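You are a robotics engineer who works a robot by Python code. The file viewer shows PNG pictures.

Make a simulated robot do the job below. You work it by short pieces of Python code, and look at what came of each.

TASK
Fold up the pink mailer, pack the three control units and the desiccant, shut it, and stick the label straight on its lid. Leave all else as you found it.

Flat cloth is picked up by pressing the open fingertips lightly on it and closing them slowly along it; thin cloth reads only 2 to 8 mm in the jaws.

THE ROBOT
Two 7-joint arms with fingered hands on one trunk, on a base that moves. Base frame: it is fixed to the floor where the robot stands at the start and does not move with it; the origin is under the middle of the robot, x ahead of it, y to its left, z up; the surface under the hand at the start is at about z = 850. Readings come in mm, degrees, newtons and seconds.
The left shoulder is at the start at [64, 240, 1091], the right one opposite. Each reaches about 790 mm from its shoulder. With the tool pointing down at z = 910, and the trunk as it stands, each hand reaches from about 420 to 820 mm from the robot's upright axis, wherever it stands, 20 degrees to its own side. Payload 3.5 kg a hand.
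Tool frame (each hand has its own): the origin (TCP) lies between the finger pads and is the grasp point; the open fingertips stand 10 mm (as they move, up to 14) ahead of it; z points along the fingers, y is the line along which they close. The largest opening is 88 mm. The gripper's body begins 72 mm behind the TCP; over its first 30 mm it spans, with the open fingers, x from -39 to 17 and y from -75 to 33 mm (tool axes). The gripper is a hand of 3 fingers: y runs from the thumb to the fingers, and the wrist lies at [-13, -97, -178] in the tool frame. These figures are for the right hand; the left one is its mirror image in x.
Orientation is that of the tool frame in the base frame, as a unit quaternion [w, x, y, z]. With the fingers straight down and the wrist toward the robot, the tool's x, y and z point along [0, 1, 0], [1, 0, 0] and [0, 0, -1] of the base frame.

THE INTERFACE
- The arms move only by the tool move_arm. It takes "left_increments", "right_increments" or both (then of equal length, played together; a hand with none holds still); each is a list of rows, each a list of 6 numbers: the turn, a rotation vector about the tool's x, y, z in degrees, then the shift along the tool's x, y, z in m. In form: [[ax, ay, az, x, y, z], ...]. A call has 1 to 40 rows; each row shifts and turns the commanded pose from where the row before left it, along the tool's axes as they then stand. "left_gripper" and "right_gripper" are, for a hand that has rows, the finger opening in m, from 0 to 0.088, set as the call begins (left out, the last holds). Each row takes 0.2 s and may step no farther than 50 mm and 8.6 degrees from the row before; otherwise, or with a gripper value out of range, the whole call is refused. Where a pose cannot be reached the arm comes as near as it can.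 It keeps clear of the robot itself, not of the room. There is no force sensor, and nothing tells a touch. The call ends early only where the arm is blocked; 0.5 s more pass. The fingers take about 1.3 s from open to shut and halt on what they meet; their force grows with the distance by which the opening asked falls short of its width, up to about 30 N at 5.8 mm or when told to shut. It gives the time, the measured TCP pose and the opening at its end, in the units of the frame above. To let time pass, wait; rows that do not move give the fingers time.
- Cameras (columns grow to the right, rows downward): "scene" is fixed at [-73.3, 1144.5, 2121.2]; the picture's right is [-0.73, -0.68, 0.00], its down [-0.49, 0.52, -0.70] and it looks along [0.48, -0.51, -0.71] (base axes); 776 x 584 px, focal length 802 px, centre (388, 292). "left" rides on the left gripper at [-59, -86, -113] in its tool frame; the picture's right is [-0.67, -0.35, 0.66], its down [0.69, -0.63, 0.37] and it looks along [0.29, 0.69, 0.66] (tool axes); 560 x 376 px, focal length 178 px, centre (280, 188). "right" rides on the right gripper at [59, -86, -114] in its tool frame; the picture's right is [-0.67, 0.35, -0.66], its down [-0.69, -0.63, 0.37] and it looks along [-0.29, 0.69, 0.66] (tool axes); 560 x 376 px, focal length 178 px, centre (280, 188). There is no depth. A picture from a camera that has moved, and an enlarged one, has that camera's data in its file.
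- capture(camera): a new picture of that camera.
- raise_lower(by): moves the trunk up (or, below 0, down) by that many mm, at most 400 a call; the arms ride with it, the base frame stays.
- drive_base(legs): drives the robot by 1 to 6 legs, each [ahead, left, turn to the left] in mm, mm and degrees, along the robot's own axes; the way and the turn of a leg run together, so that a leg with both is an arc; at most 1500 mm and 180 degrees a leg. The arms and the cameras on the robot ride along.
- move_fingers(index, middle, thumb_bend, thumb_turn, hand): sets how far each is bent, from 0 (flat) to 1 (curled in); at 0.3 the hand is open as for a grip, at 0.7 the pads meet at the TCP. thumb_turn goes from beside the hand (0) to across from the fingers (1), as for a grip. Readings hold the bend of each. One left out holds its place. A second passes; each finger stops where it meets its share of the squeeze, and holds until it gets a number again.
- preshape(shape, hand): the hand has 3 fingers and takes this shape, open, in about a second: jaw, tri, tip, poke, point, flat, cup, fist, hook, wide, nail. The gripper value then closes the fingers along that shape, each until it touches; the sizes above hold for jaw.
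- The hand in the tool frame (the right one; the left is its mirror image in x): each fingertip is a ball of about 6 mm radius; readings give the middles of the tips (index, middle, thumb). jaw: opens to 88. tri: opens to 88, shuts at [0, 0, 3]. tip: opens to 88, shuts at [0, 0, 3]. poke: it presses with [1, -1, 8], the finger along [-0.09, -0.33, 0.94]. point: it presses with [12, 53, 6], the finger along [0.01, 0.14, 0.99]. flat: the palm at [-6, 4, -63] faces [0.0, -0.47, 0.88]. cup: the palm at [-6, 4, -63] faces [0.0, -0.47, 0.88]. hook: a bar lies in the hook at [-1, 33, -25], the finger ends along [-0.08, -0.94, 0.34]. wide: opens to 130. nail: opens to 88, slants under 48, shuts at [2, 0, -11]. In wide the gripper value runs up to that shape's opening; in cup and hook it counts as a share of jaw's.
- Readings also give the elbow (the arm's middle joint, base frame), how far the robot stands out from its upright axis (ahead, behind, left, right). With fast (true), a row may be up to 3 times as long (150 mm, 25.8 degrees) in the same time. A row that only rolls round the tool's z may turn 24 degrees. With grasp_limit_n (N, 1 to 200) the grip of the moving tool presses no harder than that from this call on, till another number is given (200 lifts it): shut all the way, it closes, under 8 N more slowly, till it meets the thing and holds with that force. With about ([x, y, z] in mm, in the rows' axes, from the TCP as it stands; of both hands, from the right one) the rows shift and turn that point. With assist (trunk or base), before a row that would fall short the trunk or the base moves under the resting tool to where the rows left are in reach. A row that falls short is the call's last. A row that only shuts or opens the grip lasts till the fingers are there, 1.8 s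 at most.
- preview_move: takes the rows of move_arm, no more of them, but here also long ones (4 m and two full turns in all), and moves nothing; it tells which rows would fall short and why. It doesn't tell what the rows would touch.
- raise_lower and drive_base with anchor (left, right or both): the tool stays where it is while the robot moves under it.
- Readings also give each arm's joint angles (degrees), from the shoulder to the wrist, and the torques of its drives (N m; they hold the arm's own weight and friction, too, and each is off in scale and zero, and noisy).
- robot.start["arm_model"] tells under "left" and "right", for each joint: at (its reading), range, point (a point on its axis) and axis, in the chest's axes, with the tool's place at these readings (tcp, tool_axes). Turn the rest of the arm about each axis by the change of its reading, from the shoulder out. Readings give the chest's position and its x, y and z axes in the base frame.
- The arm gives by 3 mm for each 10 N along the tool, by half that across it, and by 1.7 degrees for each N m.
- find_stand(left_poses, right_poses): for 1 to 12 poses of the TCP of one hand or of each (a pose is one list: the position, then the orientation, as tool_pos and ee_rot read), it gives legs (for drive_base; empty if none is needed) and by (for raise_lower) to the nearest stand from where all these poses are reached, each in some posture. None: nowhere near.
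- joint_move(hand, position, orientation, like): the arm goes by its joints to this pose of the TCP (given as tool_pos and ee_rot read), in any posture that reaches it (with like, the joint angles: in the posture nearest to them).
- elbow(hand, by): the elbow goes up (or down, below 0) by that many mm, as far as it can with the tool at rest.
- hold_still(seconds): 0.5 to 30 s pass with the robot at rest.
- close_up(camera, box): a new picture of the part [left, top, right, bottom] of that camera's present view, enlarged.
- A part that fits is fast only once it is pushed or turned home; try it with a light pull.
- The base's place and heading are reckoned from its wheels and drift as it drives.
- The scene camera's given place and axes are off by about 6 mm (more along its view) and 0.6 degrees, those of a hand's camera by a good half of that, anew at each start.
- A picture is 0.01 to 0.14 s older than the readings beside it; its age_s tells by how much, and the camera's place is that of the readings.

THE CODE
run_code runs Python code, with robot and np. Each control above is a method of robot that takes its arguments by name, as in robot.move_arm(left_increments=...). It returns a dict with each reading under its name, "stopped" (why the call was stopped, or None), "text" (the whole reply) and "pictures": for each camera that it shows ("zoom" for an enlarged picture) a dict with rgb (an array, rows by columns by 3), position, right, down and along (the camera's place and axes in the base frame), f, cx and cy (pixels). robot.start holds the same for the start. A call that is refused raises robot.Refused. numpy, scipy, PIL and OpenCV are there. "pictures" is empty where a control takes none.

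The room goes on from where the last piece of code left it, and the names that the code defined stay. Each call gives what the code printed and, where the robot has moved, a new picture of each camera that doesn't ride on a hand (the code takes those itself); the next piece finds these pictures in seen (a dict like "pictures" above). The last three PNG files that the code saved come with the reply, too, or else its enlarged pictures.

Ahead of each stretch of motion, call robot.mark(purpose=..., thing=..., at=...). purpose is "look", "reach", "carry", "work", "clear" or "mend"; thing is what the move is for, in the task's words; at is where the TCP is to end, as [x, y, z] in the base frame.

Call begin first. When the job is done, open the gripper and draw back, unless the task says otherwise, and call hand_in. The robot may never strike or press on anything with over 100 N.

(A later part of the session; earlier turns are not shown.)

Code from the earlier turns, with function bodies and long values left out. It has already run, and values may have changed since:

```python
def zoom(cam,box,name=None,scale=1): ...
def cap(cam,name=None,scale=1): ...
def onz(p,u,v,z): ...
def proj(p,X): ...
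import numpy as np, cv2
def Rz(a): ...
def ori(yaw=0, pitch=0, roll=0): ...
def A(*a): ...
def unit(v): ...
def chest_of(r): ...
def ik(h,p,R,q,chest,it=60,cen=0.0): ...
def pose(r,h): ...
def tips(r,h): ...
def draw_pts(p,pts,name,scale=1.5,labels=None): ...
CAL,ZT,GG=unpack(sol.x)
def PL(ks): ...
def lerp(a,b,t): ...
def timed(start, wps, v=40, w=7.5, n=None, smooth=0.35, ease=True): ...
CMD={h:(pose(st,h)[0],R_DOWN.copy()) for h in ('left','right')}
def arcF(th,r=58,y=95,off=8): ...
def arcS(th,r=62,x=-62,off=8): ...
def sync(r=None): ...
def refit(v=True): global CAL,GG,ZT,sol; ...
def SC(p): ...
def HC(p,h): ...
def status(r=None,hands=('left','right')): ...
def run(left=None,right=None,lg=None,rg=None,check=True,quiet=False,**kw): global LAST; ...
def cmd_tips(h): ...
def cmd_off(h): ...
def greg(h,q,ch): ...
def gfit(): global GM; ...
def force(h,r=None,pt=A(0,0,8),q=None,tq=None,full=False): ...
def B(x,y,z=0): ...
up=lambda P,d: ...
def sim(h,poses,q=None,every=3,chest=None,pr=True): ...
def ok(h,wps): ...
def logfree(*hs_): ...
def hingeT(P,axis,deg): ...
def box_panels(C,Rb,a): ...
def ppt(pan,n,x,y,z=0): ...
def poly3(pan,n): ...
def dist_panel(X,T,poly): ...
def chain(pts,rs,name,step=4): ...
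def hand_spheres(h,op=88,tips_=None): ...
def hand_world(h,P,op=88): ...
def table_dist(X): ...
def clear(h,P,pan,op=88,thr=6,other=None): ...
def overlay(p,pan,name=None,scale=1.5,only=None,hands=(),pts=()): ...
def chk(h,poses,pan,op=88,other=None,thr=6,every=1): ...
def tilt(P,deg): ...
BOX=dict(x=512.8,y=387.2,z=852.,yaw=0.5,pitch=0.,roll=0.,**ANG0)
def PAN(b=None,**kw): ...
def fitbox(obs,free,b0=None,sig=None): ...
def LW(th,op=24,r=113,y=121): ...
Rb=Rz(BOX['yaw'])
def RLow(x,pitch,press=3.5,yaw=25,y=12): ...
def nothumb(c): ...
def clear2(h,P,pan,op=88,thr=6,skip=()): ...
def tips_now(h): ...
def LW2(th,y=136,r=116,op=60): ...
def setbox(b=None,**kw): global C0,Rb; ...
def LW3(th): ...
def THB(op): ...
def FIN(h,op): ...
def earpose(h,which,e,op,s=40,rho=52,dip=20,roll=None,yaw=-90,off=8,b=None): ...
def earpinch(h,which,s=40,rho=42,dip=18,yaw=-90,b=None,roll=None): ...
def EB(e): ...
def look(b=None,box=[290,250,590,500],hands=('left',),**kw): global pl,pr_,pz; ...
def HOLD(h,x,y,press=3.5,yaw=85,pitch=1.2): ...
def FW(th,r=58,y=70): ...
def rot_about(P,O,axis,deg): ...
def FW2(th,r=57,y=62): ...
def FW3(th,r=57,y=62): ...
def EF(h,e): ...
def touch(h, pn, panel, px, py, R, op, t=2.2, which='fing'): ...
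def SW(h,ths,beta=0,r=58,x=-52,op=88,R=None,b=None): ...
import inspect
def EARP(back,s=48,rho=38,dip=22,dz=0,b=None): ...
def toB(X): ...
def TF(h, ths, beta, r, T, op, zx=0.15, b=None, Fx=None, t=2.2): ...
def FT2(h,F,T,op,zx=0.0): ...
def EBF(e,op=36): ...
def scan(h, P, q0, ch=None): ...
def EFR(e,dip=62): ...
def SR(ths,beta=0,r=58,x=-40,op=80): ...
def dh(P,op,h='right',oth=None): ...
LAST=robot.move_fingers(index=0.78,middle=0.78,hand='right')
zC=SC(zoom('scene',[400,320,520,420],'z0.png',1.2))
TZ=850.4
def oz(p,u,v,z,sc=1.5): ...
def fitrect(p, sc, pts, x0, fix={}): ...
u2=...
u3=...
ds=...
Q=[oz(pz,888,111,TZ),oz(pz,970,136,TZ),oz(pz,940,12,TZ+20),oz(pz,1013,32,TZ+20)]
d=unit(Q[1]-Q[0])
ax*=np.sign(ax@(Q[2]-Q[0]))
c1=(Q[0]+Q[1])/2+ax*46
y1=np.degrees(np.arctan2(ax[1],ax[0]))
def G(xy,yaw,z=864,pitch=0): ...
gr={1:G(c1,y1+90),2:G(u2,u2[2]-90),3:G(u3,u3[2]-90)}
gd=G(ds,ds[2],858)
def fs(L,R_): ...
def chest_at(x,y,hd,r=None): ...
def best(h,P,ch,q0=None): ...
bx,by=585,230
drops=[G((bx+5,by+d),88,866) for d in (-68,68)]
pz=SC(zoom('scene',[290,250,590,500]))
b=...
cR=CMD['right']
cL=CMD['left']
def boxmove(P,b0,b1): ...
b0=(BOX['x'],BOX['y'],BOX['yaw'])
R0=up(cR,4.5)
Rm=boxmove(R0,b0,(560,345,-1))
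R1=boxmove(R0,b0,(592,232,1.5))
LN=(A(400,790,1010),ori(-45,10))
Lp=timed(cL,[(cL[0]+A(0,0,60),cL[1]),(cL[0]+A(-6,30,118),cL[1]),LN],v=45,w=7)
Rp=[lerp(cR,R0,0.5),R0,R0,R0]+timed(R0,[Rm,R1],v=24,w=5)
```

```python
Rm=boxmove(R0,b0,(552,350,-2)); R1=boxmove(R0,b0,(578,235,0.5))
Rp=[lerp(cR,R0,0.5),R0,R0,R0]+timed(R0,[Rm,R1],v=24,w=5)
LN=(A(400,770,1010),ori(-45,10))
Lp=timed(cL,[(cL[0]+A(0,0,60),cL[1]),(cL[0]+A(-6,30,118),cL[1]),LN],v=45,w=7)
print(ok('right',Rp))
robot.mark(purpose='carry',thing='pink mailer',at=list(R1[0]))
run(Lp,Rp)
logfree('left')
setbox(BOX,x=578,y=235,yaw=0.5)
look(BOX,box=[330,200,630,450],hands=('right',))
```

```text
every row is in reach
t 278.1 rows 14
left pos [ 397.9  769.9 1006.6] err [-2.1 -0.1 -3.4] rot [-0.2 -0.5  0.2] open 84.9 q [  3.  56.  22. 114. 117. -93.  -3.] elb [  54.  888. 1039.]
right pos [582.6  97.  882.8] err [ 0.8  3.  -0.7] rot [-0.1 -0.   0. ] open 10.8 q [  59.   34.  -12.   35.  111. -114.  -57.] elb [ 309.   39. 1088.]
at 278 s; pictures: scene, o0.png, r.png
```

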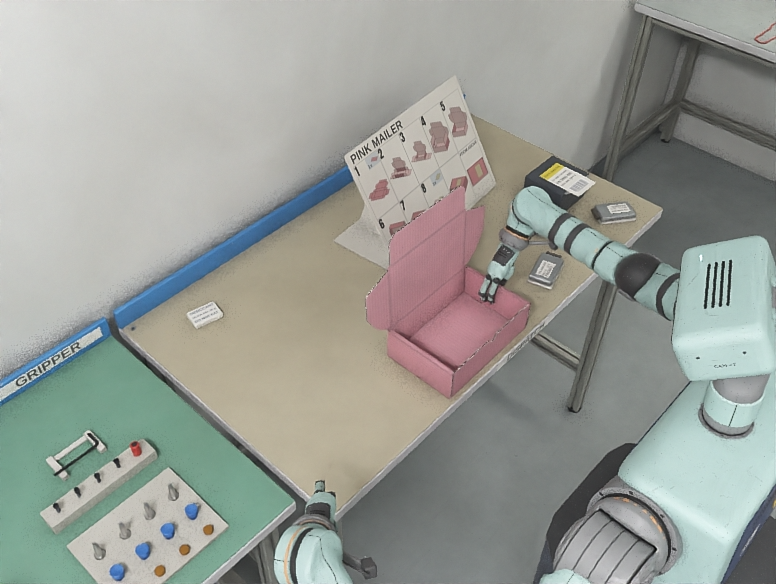

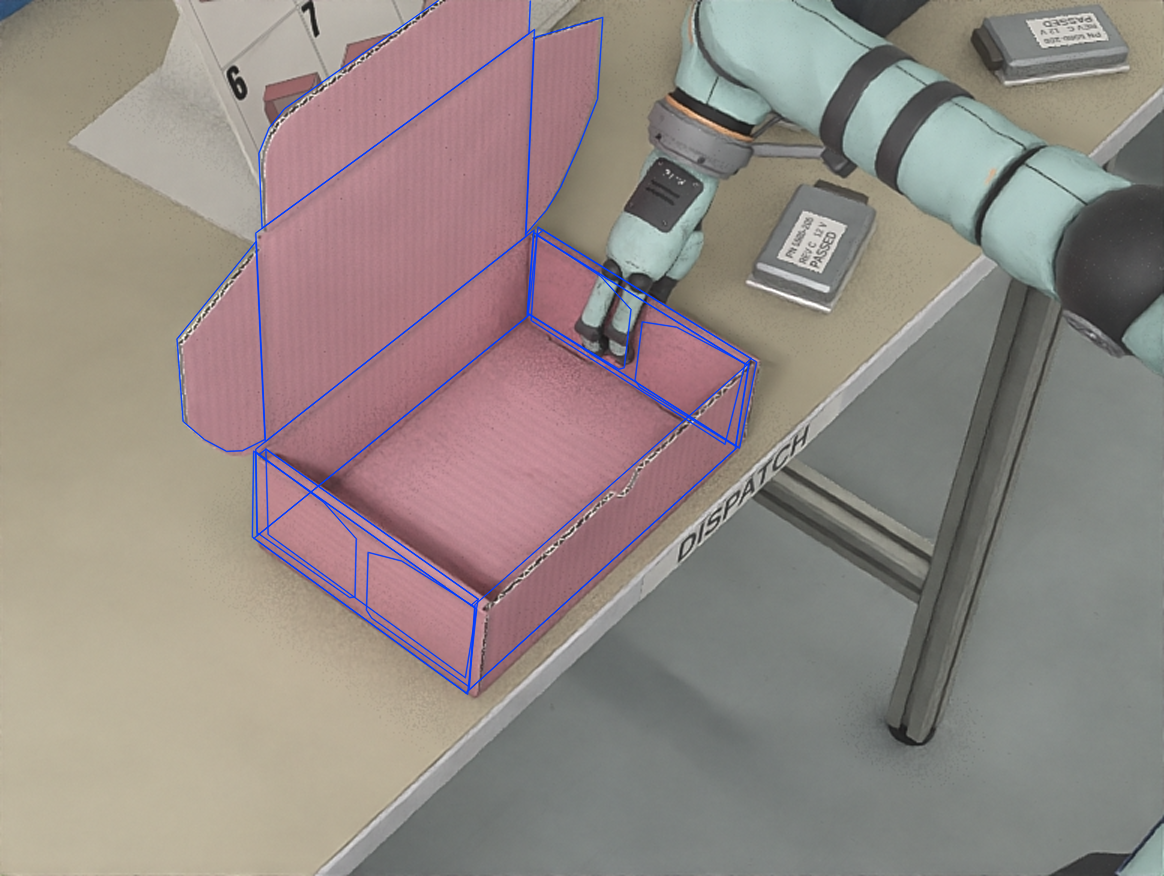

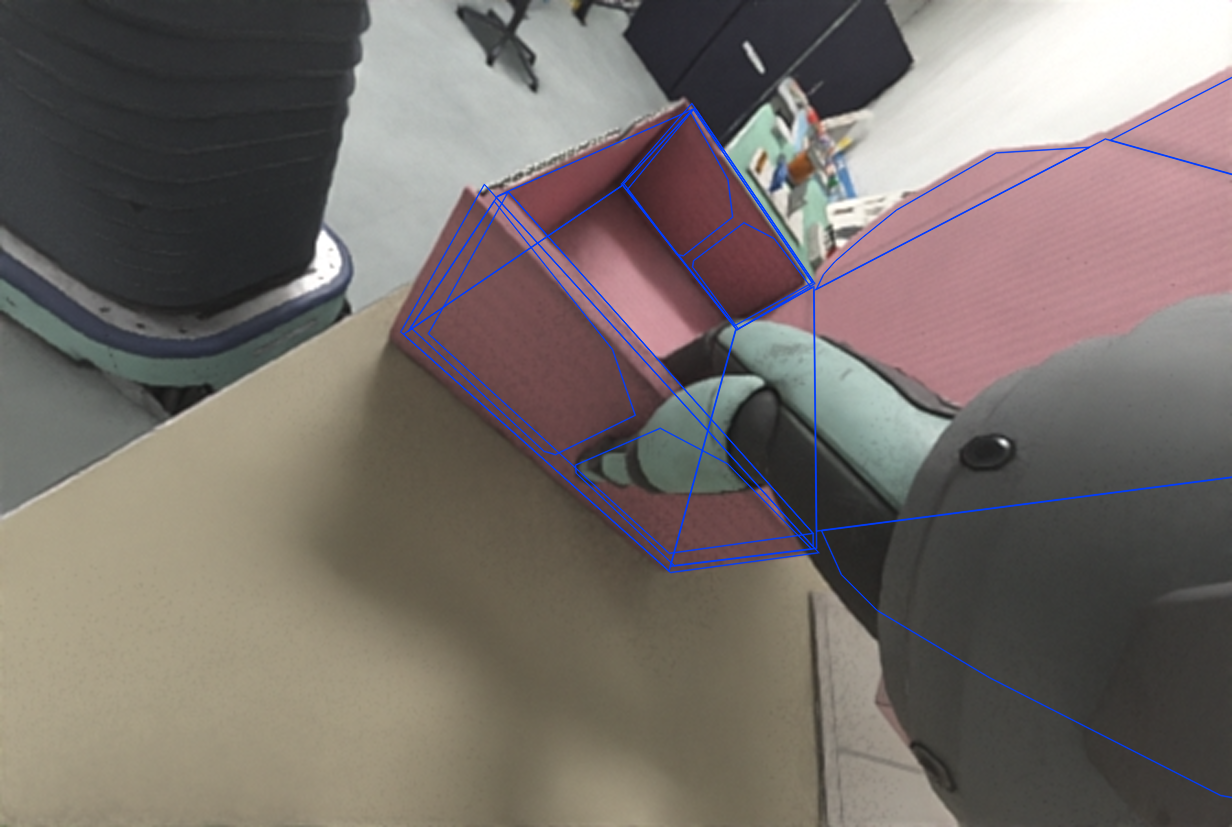

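```python
u1=fitrect(pz,1.5,[(-1,1,0,0,748,283),(-1,-1,0,0,830,310),(1,1,1,3,802,185),(1,-1,1,3,870,208),(-1,-1,1,3,827,286),(-1,1,1,3,759,262)],[567,-64,-70,92,53,20])
b=fitbox([(pz,1.5,[('front',-156.5,125.3,488,603),('back',156.5,125.3,259,453),('floor',-81.7,128,475,692),('floor',81.7,128,256,542),('front',-156.5,-125.3,748,366),('back',156.5,-125.3,531,235),('floor',58,-122,549,337),('lid',316,117.3,258,233),('lid',316,-117.3,531,31)])],['x','y','yaw','back','front','lid'],BOX,sig={'back':3,'front':3}); setbox(b)
c=CMD['right']; H1=G(u1,u1[2]+90,950)
Rp=[up(c,2),up(c,8)]+timed(up(c,8),[(c[0]+A(-4,0,70),c[1]),(lerp(c,H1,0.45)[0]*A(1,1,0)+A(0,0,968),lerp(c,H1,0.4)[1]),H1],v=32,w=7.5)
print(len(Rp),ok('right',Rp))
robot.mark(purpose='reach',thing='control unit',at=list(H1[0]))
run(right=Rp,rg=76)
logfree('right')
zC=SC(zoom('scene',[440,265,545,345],'z0.png',1.5))
pr_=HC(cap('right','r.png',2),'right')
```

```text
{'cx': np.float64(565.9), 'cy': np.float64(-64.4), 'yaw': np.float64(-73.4), 'L': np.float64(88.0), 'W': np.float64(53.3), 'H': np.float64(17.3)} [ 0.6 -0.2 -1.5  0.  -0.3 -0.   0.2 -0.1  1.3  0.2 -0.2  0.1]
{'x': 577.7, 'y': 234.3, 'yaw': 1.7, 'back': 89.0, 'front': 90.6, 'lid': -2.7} res [-2.3  1.8  0.2  0.4 -1.2  0.7  0.4 -0.   1.3 -3.6  0.  -3.2  0.4 -0.2  0.2  2.  -0.3 -1.1]
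15 every row is in reach
t 281.5 rows 15
left pos [ 398.3  767.9 1007. ] err [-1.7 -2.1 -3. ] rot [-0.1 -0.5  0.1] open 84.9 q [  3.  57.  22. 114. 117. -93.  -2.] elb [  59.  886. 1041.]
right pos [566.9 -64.8 950. ] err [ 1.  -0.4  0. ] rot [ 0.1 -0.1 -0.3] open 77.4 q [ 33.  54.  -0.  75.  87. -86.   7.] elb [ 198.  -73. 1060.]
at 282 s; pictures: scene, z0.png, r.png
```

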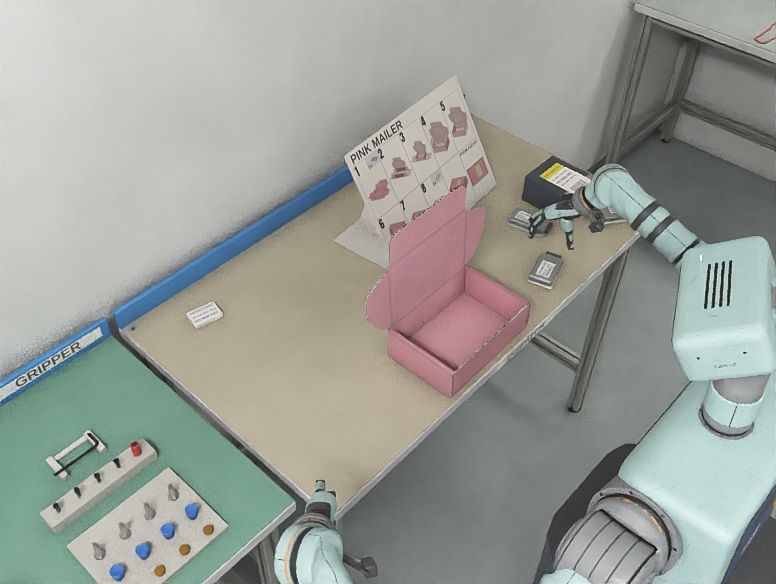

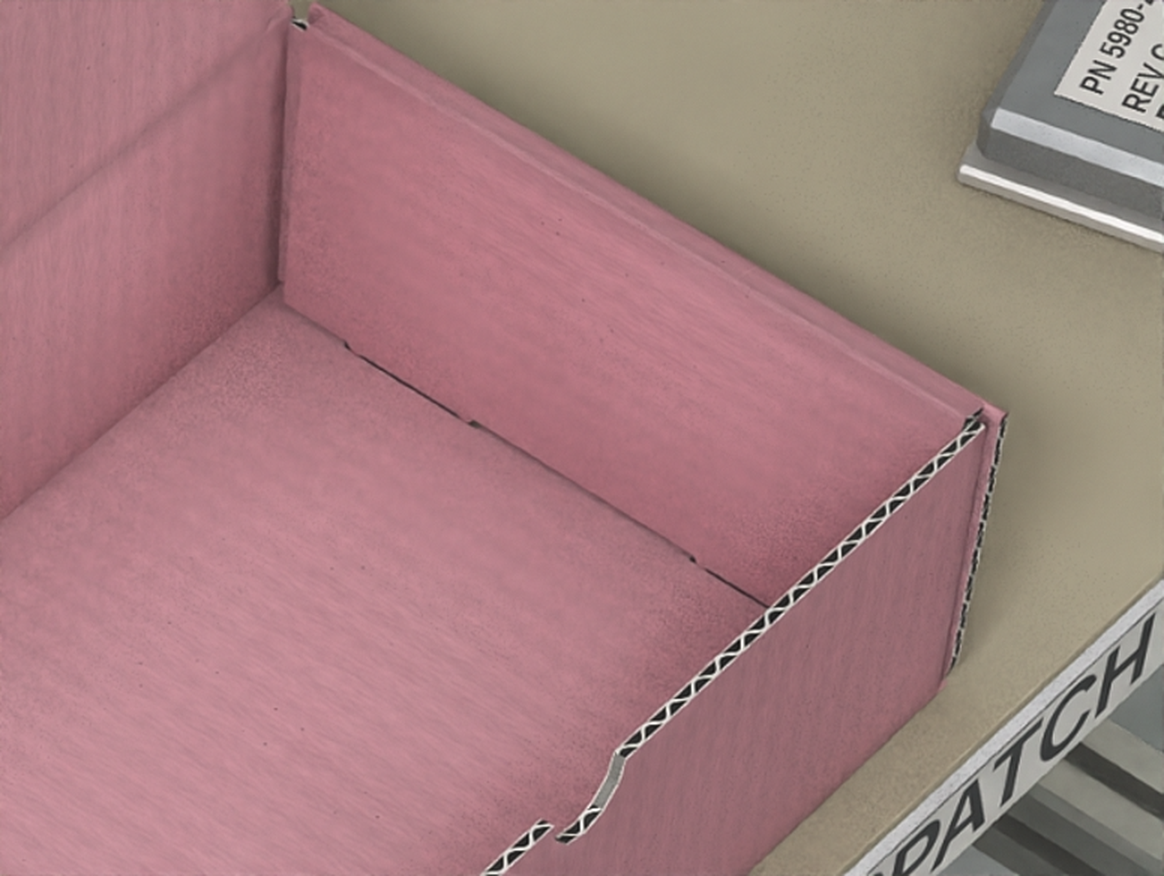

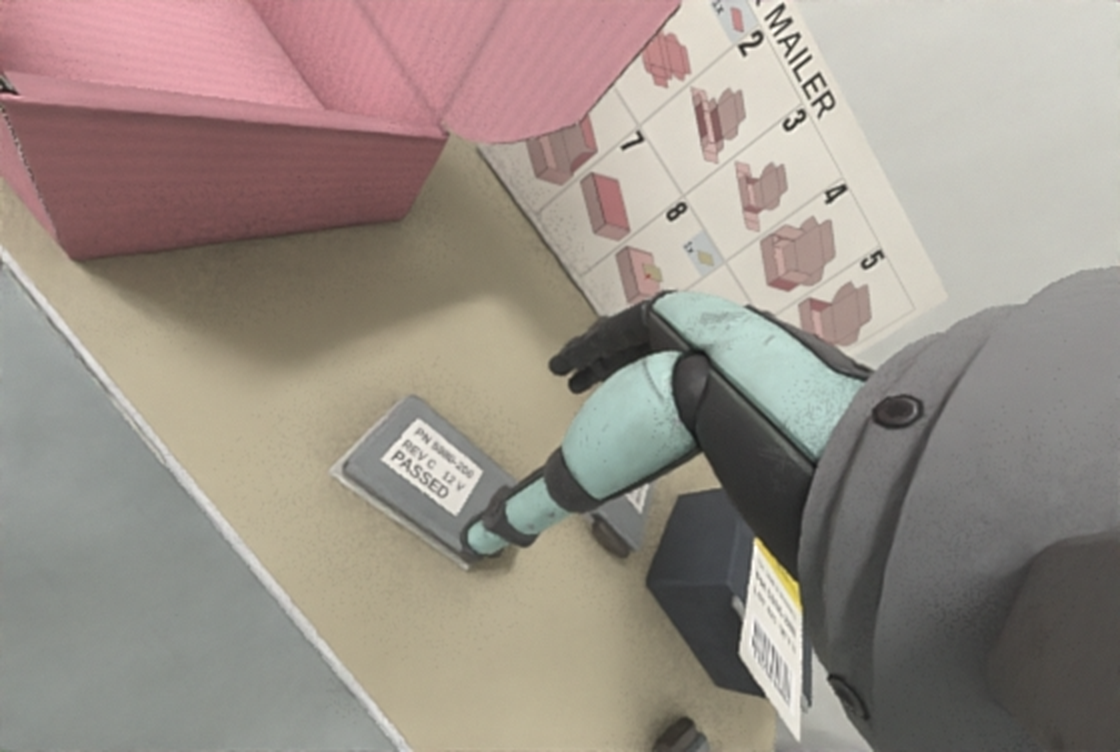

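```python
robot.mark(purpose='reach',thing='control unit',at=list(H1[0]))
LAST=robot.drive_base(legs=[[284,-108,-19.6]],anchor='right')
print(LAST['stopped'],LAST['robot x, y, heading'],LAST['t']); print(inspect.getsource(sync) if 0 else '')
sync(); status()
print(cmd_off('right'),cmd_off('left'))
print(GG)
pr_=HC(cap('right','r.png',2),'right'); pl=HC(cap('left','l.png',2),'left')
```

```text
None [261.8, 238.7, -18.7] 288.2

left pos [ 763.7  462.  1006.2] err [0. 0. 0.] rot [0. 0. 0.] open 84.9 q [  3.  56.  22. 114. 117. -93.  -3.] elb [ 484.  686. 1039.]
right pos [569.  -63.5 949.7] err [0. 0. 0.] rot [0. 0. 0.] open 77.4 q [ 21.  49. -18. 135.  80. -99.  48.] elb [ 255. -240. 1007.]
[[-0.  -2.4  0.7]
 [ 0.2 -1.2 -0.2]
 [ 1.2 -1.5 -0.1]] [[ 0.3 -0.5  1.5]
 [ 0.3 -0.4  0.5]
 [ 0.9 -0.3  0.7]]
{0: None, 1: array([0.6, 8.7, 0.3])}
at 288 s; pictures: scene, r.png, l.png
```

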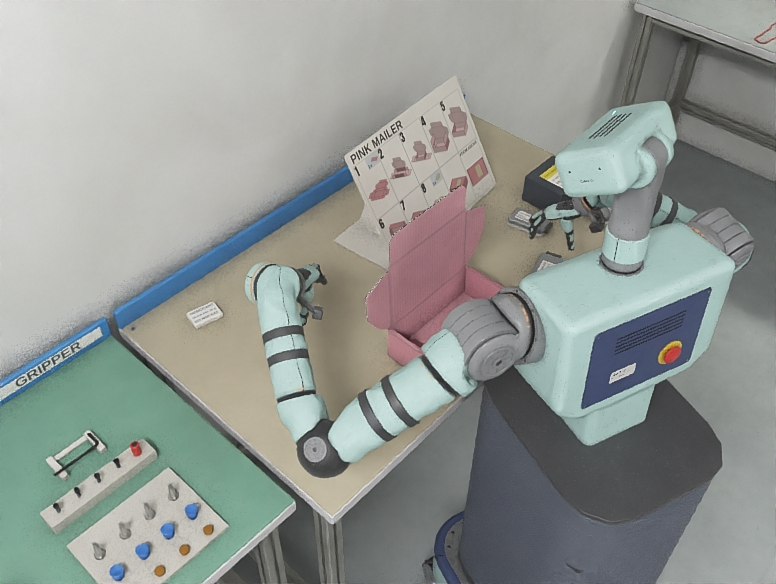

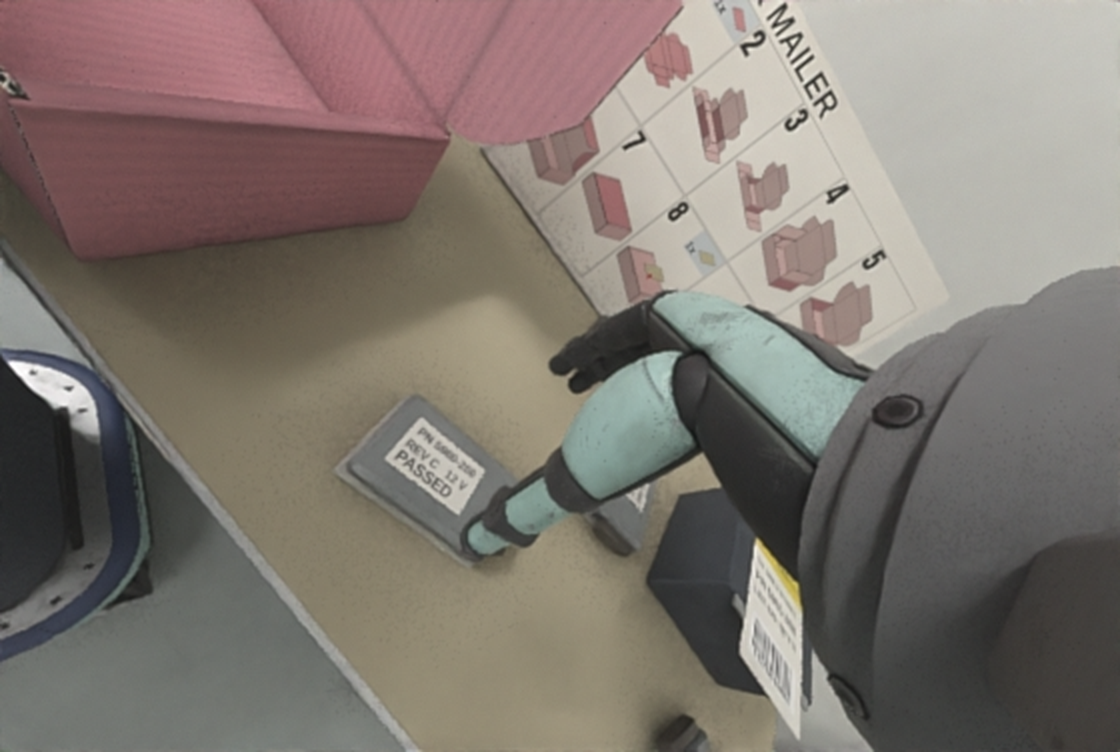

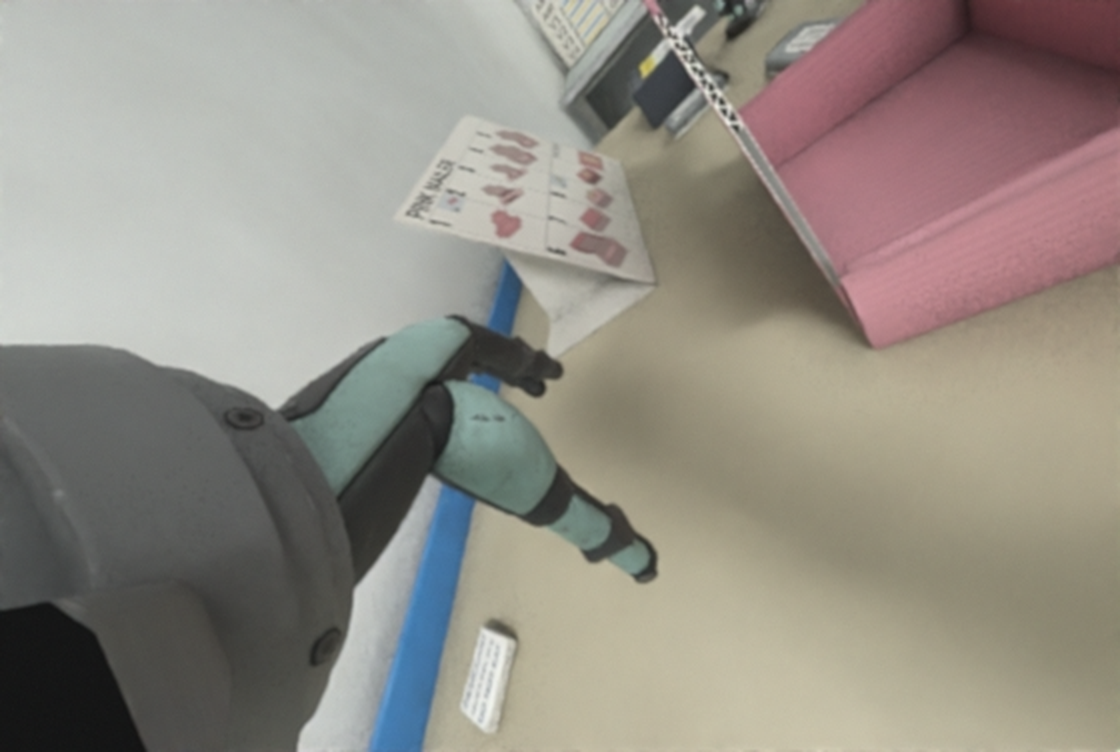

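```python
zR=SC(zoom('scene',[510,185,600,255],'z0.png',1.3)); zL=SC(zoom('scene',[285,250,345,300],'z1.png',1.0))
print([ (proj(zR,t)*1.3).round() for t in tips(LAST,'right')],[ proj(zL,t).round() for t in tips(LAST,'left')])
def ucorn(u): return [A(u[0],u[1],TZ)+Rz(u[2])@A(sx*46,sy*26.5,0) for sx in(-1,1) for sy in (-1,1)]
print([(proj(pr_,q)*2).round() for q in ucorn(u1)])
print([(proj(pr_,q)*2).round() for q in (B(-84,-130.5,-2),B(84,-130.5,-2),B(84,-130.5,78))])
print([(proj(pl,q)*2).round() for q in (B(84,130.5,-2),B(84,130.5,78))],[(proj(pl,A(ds[0],ds[1],TZ+10.6)+Rz(ds[2])@A(sx*22,sy*31.5,0))*2).round() for sx in(-1,1) for sy in (-1,1)])
```

```text
[array([243., 555.]), array([266., 511.]), array([674., 669.])] [array([488., 378.]), array([413., 355.]), array([250., 846.])]
[array([329., 473.]), array([399., 402.]), array([465., 570.]), array([507., 491.])]
[array([ 74., 265.]), array([407., 221.]), array([455., 136.])]
[array([873., 357.]), array([836., 281.])] [array([507., 637.]), array([485., 729.]), array([482., 623.]), array([460., 705.])]
at 288 s; pictures: z0.png, z1.png
```

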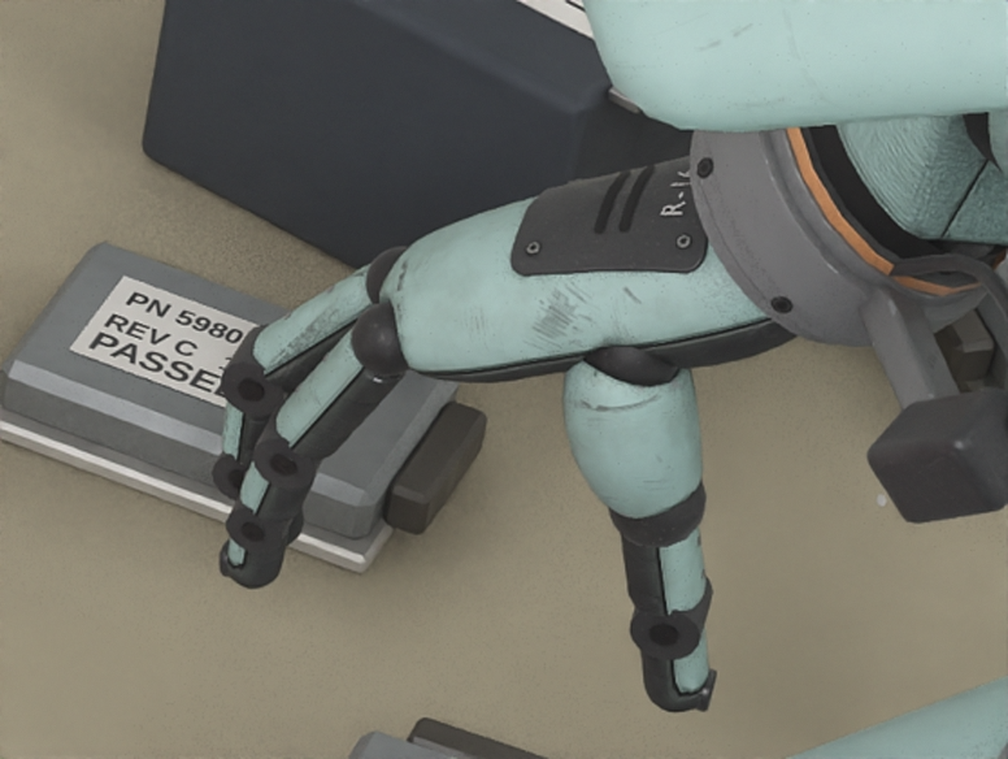

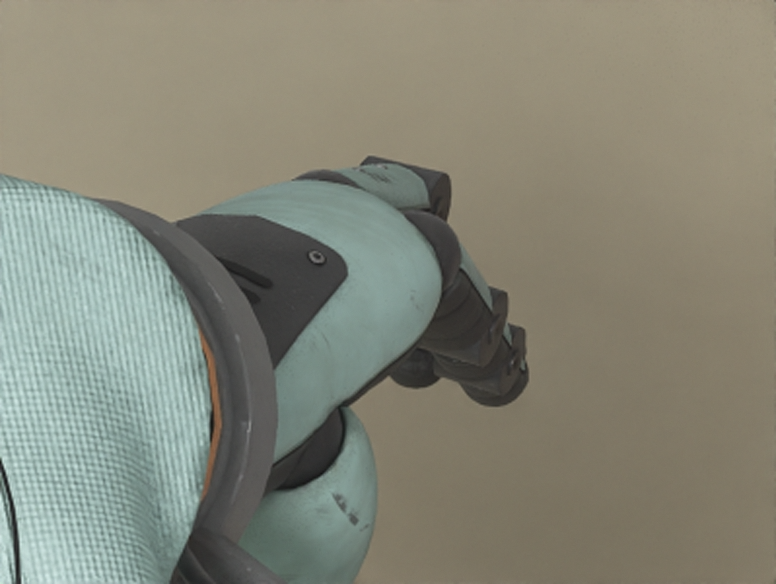

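```python
GG[1]=GG[1]+A(1.5,0,0); setbox(BOX,x=BOX['x']+1.5)
for u in (u1,u2,u3,ds): u[0]+=1.5
G1=G((u1[0]+1+3*np.cos(np.radians(u1[2])),u1[1]+3*np.sin(np.radians(u1[2]))),u1[2]+90,864.5)
robot.mark(purpose='reach',thing='control unit',at=list(G1[0]))
run(right=timed(CMD['right'],[up(G1,25),G1],v=26,w=7),quiet=True)
print(pose(LAST,'right')[0])
run(right=[G1]*5,rg=0,grasp_limit_n=25)
print([((t-pose(LAST,'right')[0])@G1[1]).round(1) for t in tips(LAST,'right')],force('right'))
pr_=HC(cap('right','r.png',2),'right')
```

```text
[571.1 -69.5 865.2]
t 292.4 rows 5
left pos [ 763.5  461.9 1006.4] err [-0.2 -0.1  0.2] rot [ 0.  -0.1  0. ] open 84.9 q [  3.  56.  22. 114. 116. -93.  -3.] elb [ 484.  686. 1042.]
right pos [571.  -69.5 865. ] err [ 1.7 -2.3  0.5] rot [0.  0.  0.1] open 47.6 q [ 11.  42. -20. 126.  64. -86.  32.] elb [ 220. -202.  969.]
[array([ 5.9, 26.1,  3.1]), array([-9.1, 25.4,  2.5]), array([  0.4, -33.9,   1.9])] [ 0.2  0.7 -1.7]
at 292 s; pictures: scene, r.png
```

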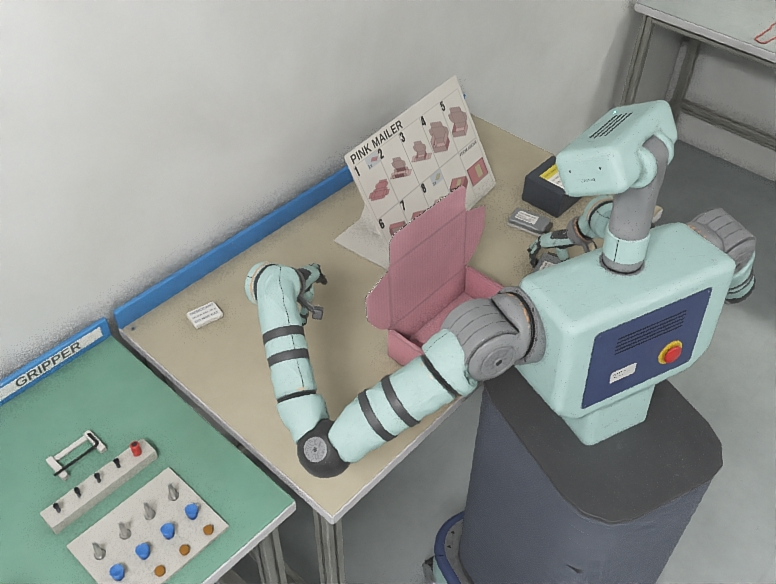

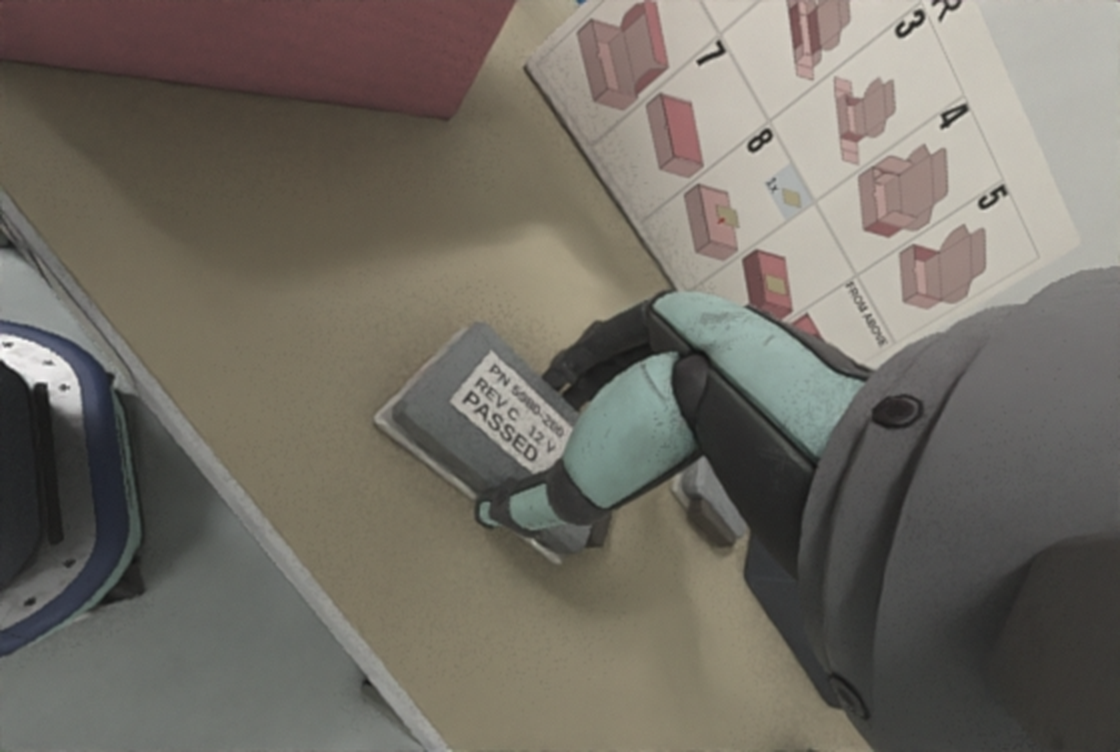

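```python
def inhand(p,uv,sc=2):
    P=pose(LAST,'right'); Q=[onz(p,u/sc,v/sc,TZ+1) for u,v in uv]; T=[P[1].T@(q-P[0]) for q in Q]; d=T[1]-T[0]
    print([t.round(1) for t in T],'len',np.linalg.norm(d).round(1),'ang',np.degrees(np.arctan2(d[1],d[0])).round(1)); return T
T=inhand(pr_,[(374,421),(558,562)])
cx_=(T[0][0]+T[1][0])/2
def SLOT(yb,xb,off,dz=0):
    R=Rb@ori(90); return (B(xb,yb,14+dz)-R@A(off[0],off[1],0),R)
D1=SLOT(64,3,(cx_,-4),dz=0.5); print(toB(D1[0]).round(1))
c=CMD['right']
W=[(c[0]+A(0,4,45),c[1],26),(A(574,20,968),lerp(c,D1,0.35)[1]),(B(2,-100,118),lerp(c,D1,0.75)[1]),(D1[0]+Rb@A(0,-32,88),D1[1]),(D1[0]+Rb@A(0,-5,35),D1[1],22),D1]
Rp=timed(c,W,v=36,w=7.8); print(len(Rp))
for i,P in enumerate(Rp):
    cl=clear2('right',P,PAN(BOX),op=44,thr=10)
    ub=[toB(P[0]+P[1]@A(sx*52,sy*28-4,15)) for sx in(-1,1) for sy in(-1,1)]
    print(i,toB(P[0]).round(),'unit y',round(min(u[1] for u in ub)),round(max(u[1] for u in ub)),'z',round(ub[0][2]),cl)
_=sim('right',Rp,every=6)
```

```text
[array([ 50.5, -30.1,  13.6]), array([-42.9, -28.9,  13.6])] len 93.4 ang 179.2
[ 6.8 68.  14.5]
18
0 [ -19. -300.   25.] unit y -358 -244 z 10 []
1 [ -19. -295.   49.] unit y -354 -239 z 34 []
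2 [ -17. -280.   69.] unit y -340 -223 z 54 []
3 [ -15. -256.   86.] unit y -317 -199 z 71 []
4 [ -13. -233.  103.] unit y -294 -176 z 88 []
5 [ -11. -207.  114.] unit y -267 -153 z 99 []
6 [  -7. -179.  117.] unit y -237 -127 z 102 []
7 [  -4. -150.  117.] unit y -205 -102 z 102 []
8 [  -1. -122.  118.] unit y -172 -78 z 103 []
9 [  2. -91. 117.] unit y -137 -52 z 102 []
10 [  4. -57. 113.] unit y -100 -22 z 98 []
11 [  5. -23. 109.] unit y -62 9 z 94 []
12 [  6.  12. 105.] unit y -23 39 z 90 []
13 [ 7. 36. 95.] unit y 4 61 z 80 []
14 [ 7. 49. 78.] unit y 17 73 z 63 []
15 [ 7. 58. 58.] unit y 26 82 z 43 []
16 [ 7. 66. 32.] unit y 34 90 z 17 ['eBL:mid0 5', 'sL:mid0 7', 'tL:mid0 5', 'iL:mid0 -0']
17 [ 7. 68. 14.] unit y 36 92 z 0 ['floor:idx2 6', 'floor:mid2 5', 'floor:thb2 7', 'eBL:mid0 2', 'sL:mid0 5', 'tL:mid0 10', 'iL:mid0 -3', 'TABLE:mid2 7']
0 [ 13.  42. -21. 127.  66. -88.  35.] elb [ 224. -208.  973.] 
6 [ 40.  42. -35. 129.  93. -96.  30.] elb [ 351. -222. 1027.] 
12 [ 60.  15. -55. 106.  98. -92.   9.] elb [ 473.  -94. 1042.] 
17 [ 55.   5. -65.  91.  87. -79.  -5.] elb [ 463.  -45. 1011.]
at 292 s; pictures: none, as the robot has not moved
```

```python
D1=SLOT(58,3,(cx_,-4),dz=0.5)
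W=[(c[0]+A(0,4,45),c[1],26),(A(574,20,968),lerp(c,D1,0.35)[1]),(B(2,-100,118),lerp(c,D1,0.75)[1]),(D1[0]+Rb@A(0,-32,88),D1[1]),(D1[0]+Rb@A(0,-5,35),D1[1],22),D1]
Rp=timed(c,W,v=36,w=7.8)
robot.mark(purpose='carry',thing='control unit',at=list(D1[0]))
run(right=Rp)
print(force('right'),toB(pose(LAST,'right')[0]).round(1))
pr_=HC(cap('right'),'right'); overlay(pr_,PAN(BOX),'r.png',2)
```

```text
t 296.4 rows 18
left pos [ 763.3  462.1 1006.5] err [-0.4  0.1  0.3] rot [ 0.  -0.1  0. ] open 84.9 q [  3.  56.  22. 114. 116. -93.  -2.] elb [ 484.  686. 1042.]
right pos [583.7 295.9 867.8] err [-0.4 -0.5  1.3] rot [-0.2 -0.1 -0.1] open 42.7 q [ 50.   4. -60.  94.  86. -87.  -4.] elb [451. -41. 992.]
[-0.  -0.4  3.1] [ 6.4 61.5 15.8]
at 296 s; pictures: scene, r.png
```

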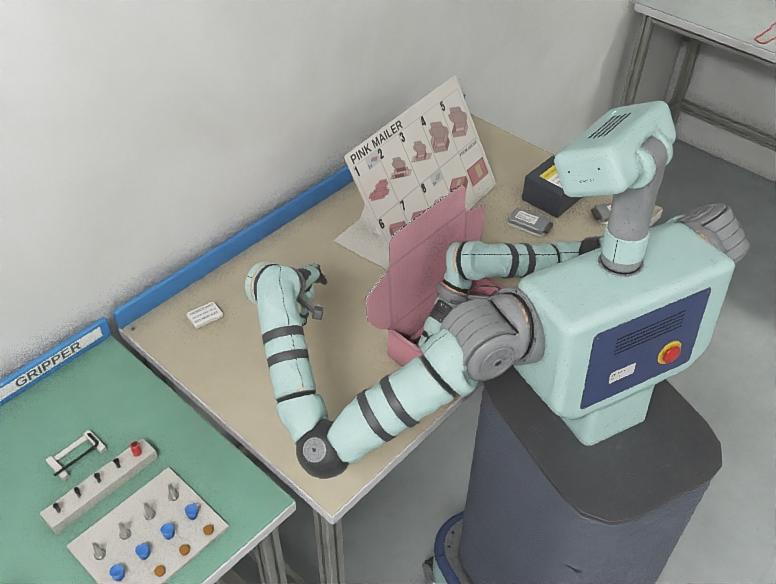

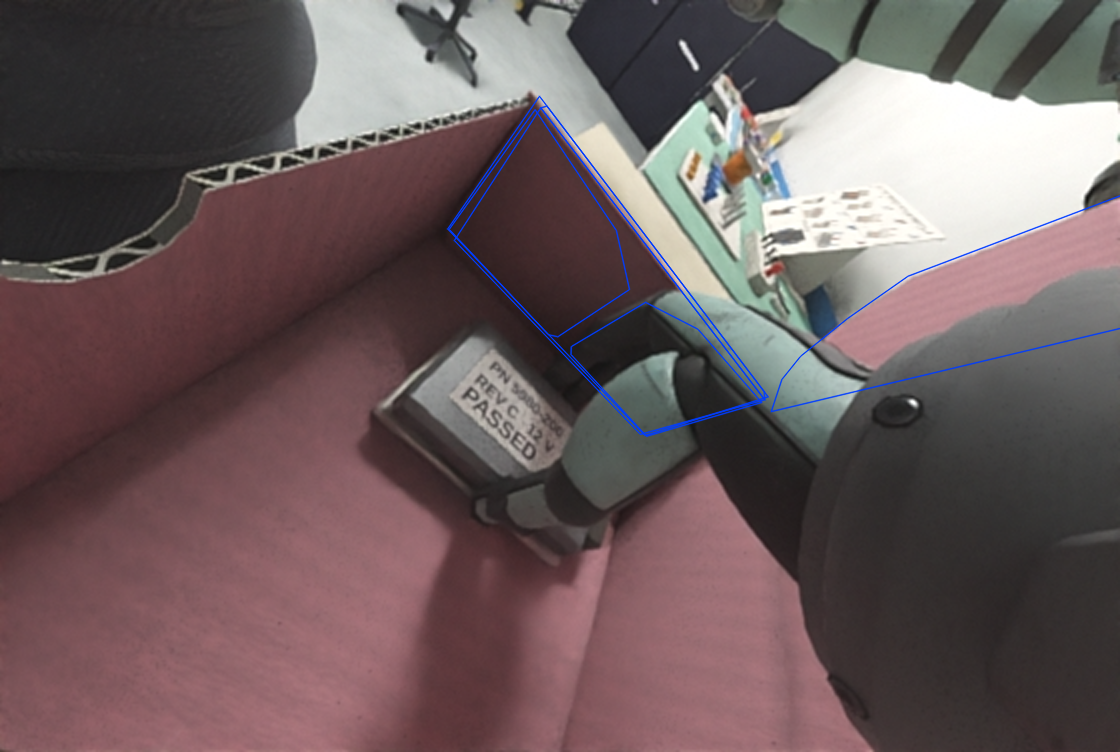

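```python
c=CMD['right']
cn=lambda u,d: (u[0]+d*np.cos(np.radians(u[2])),u[1]+d*np.sin(np.radians(u[2])))
G2=G(cn(u2,3),u2[2]-90,864.5); H2=up(G2,50)
P0=(c[0]+Rb@A(0,-3,1),c[1])
W=[(P0[0]+Rb@A(0,-4,40),c[1],24),(B(4,0,108),c[1]),(B(8,-150,122),c[1]),(A(610,-40,965),lerp(c,H2,0.4)[1]),(H2[0]+A(-12,22,22),H2[1]),H2]
Rp=[lerp(c,P0,0.6),P0]+timed(P0,W,v=42,w=7); print(len(Rp))
for i,P in enumerate(Rp):
    cl=clear2('right',P,PAN(BOX),op=60,thr=8)
    if cl: print(i,toB(P[0]).round(),cl)
print(ok('right',Rp+[G2]))
robot.mark(purpose='reach',thing='control unit',at=list(G2[0]))
run(right=Rp,rg=60)
pr_=HC(cap('right'),'right'); draw_pts(pr_,ucorn(u2),'r.png',2)
```

```text
18
0 [ 7. 60. 15.] ['floor:idx2 6', 'floor:mid2 6', 'floor:thb2 8', 'iL:mid0 3', 'TABLE:mid2 8']
1 [ 7. 59. 16.] ['floor:idx2 7', 'floor:mid2 6', 'floor:thb2 8', 'iL:mid0 5']
2 [ 7. 58. 27.] ['iL:mid0 6']
every row is in reach
t 300.5 rows 18
left pos [ 763.6  462.  1006.4] err [-0.1  0.   0.2] rot [ 0.  -0.1  0. ] open 84.9 q [  3.  56.  22. 114. 117. -93.  -3.] elb [ 482.  686. 1038.]
right pos [ 692.4 -172.5  914.9] err [ 1.2 -0.7  0.4] rot [ 0.1  0.2 -0. ] open 61.8 q [  63.   38.  -36.   46.  140. -130.  -59.] elb [ 446. -202. 1106.]
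at 300 s; pictures: scene, r.png
```

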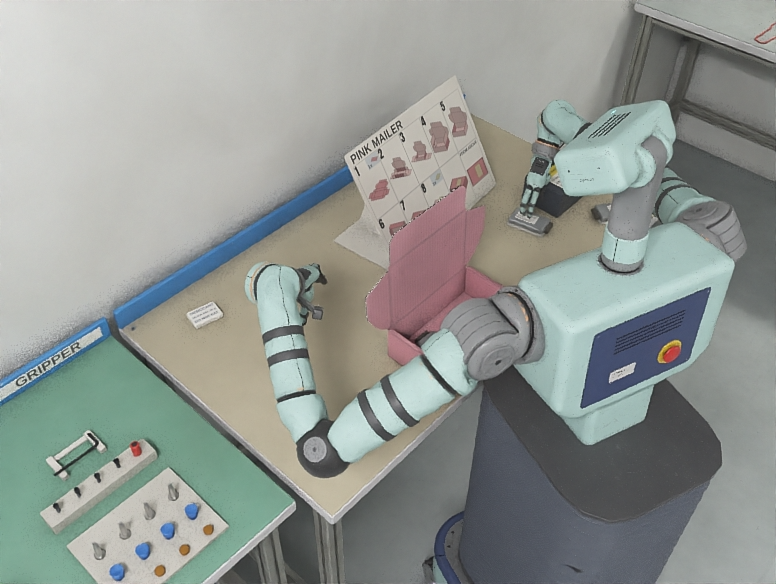

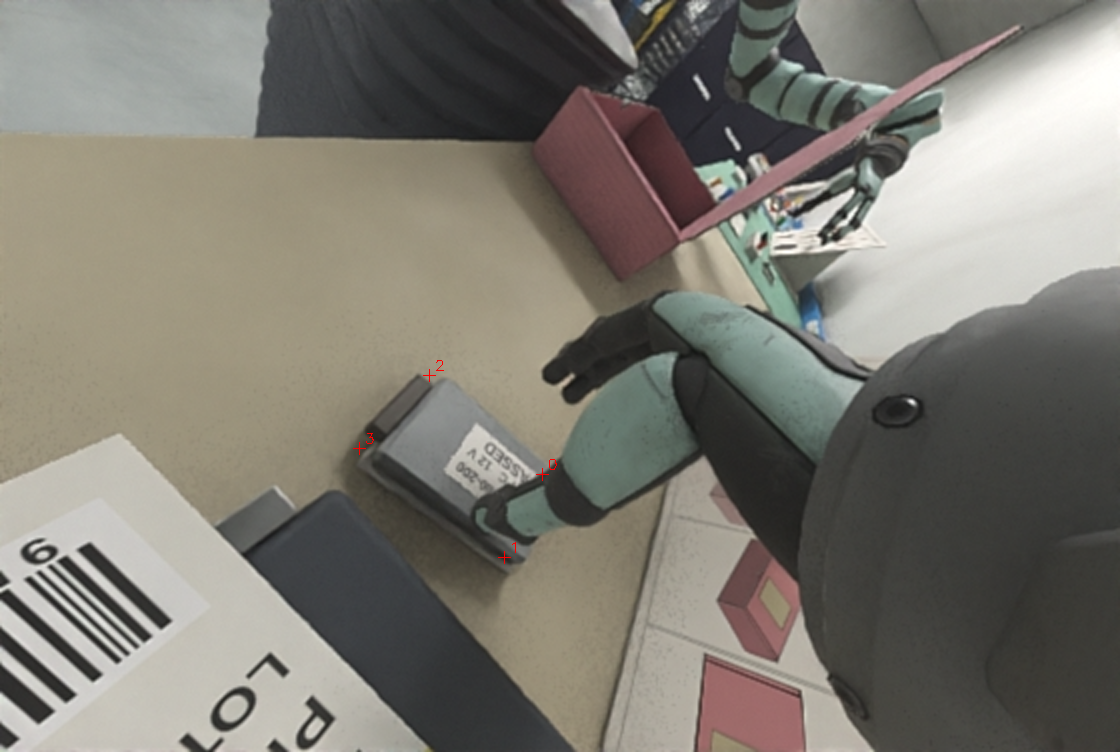

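```python
Q=[onz(pr_,u/2,v/2,TZ+1) for u,v in [(355,461),(508,573)]]; d=unit(Q[0]-Q[1]); nrm=A(d[1],-d[0],0); nrm*=np.sign(nrm[1])
cc=(Q[0]+Q[1])/2+nrm*26.5; yw=np.degrees(np.arctan2(d[1],d[0]))%360; print(cc.round(1),yw,np.linalg.norm(Q[0]-Q[1]),u2[:3])
u2n=A(0.75*cc[0]+0.25*u2[0],0.75*cc[1]+0.25*u2[1],(yw+u2[2])/2)
G2=G(cn(u2n,3),u2n[2]-90,864.5)
run(right=timed(CMD['right'],[up(G2,28),G2],v=18,w=7),rg=74,quiet=True)
run(right=[G2]*5,rg=0)
P=pose(LAST,'right'); print([((t-P[0])@P[1]).round(1) for t in tips(LAST,'right')],force('right'))
pr_=HC(cap('right','r.png',2),'right')
```

```text
[ 698.9 -175.7  851.4] 193.12802380918586 94.62088623542738 [ 694.1 -171.1  193. ]
t 304.0 rows 5
left pos [ 763.6  462.  1006.3] err [-0.1  0.   0.1] rot [0. 0. 0.] open 84.9 q [  3.  56.  22. 114. 117. -93.  -3.] elb [ 482.  686. 1038.]
right pos [ 695.5 -175.8  865.4] err [ 0.7 -0.6  0.9] rot [-0.   0.2  0.2] open 42.9 q [  63.   32.  -35.   33.  131. -125.  -72.] elb [ 459. -177. 1094.]
[array([ 4.9, 28.9,  4. ]), array([-9.2, 28.4,  3.3]), array([  0.1, -31.6,   2.6])] [ 0.1  0.4 -0.1]
at 304 s; pictures: scene, r.png
```

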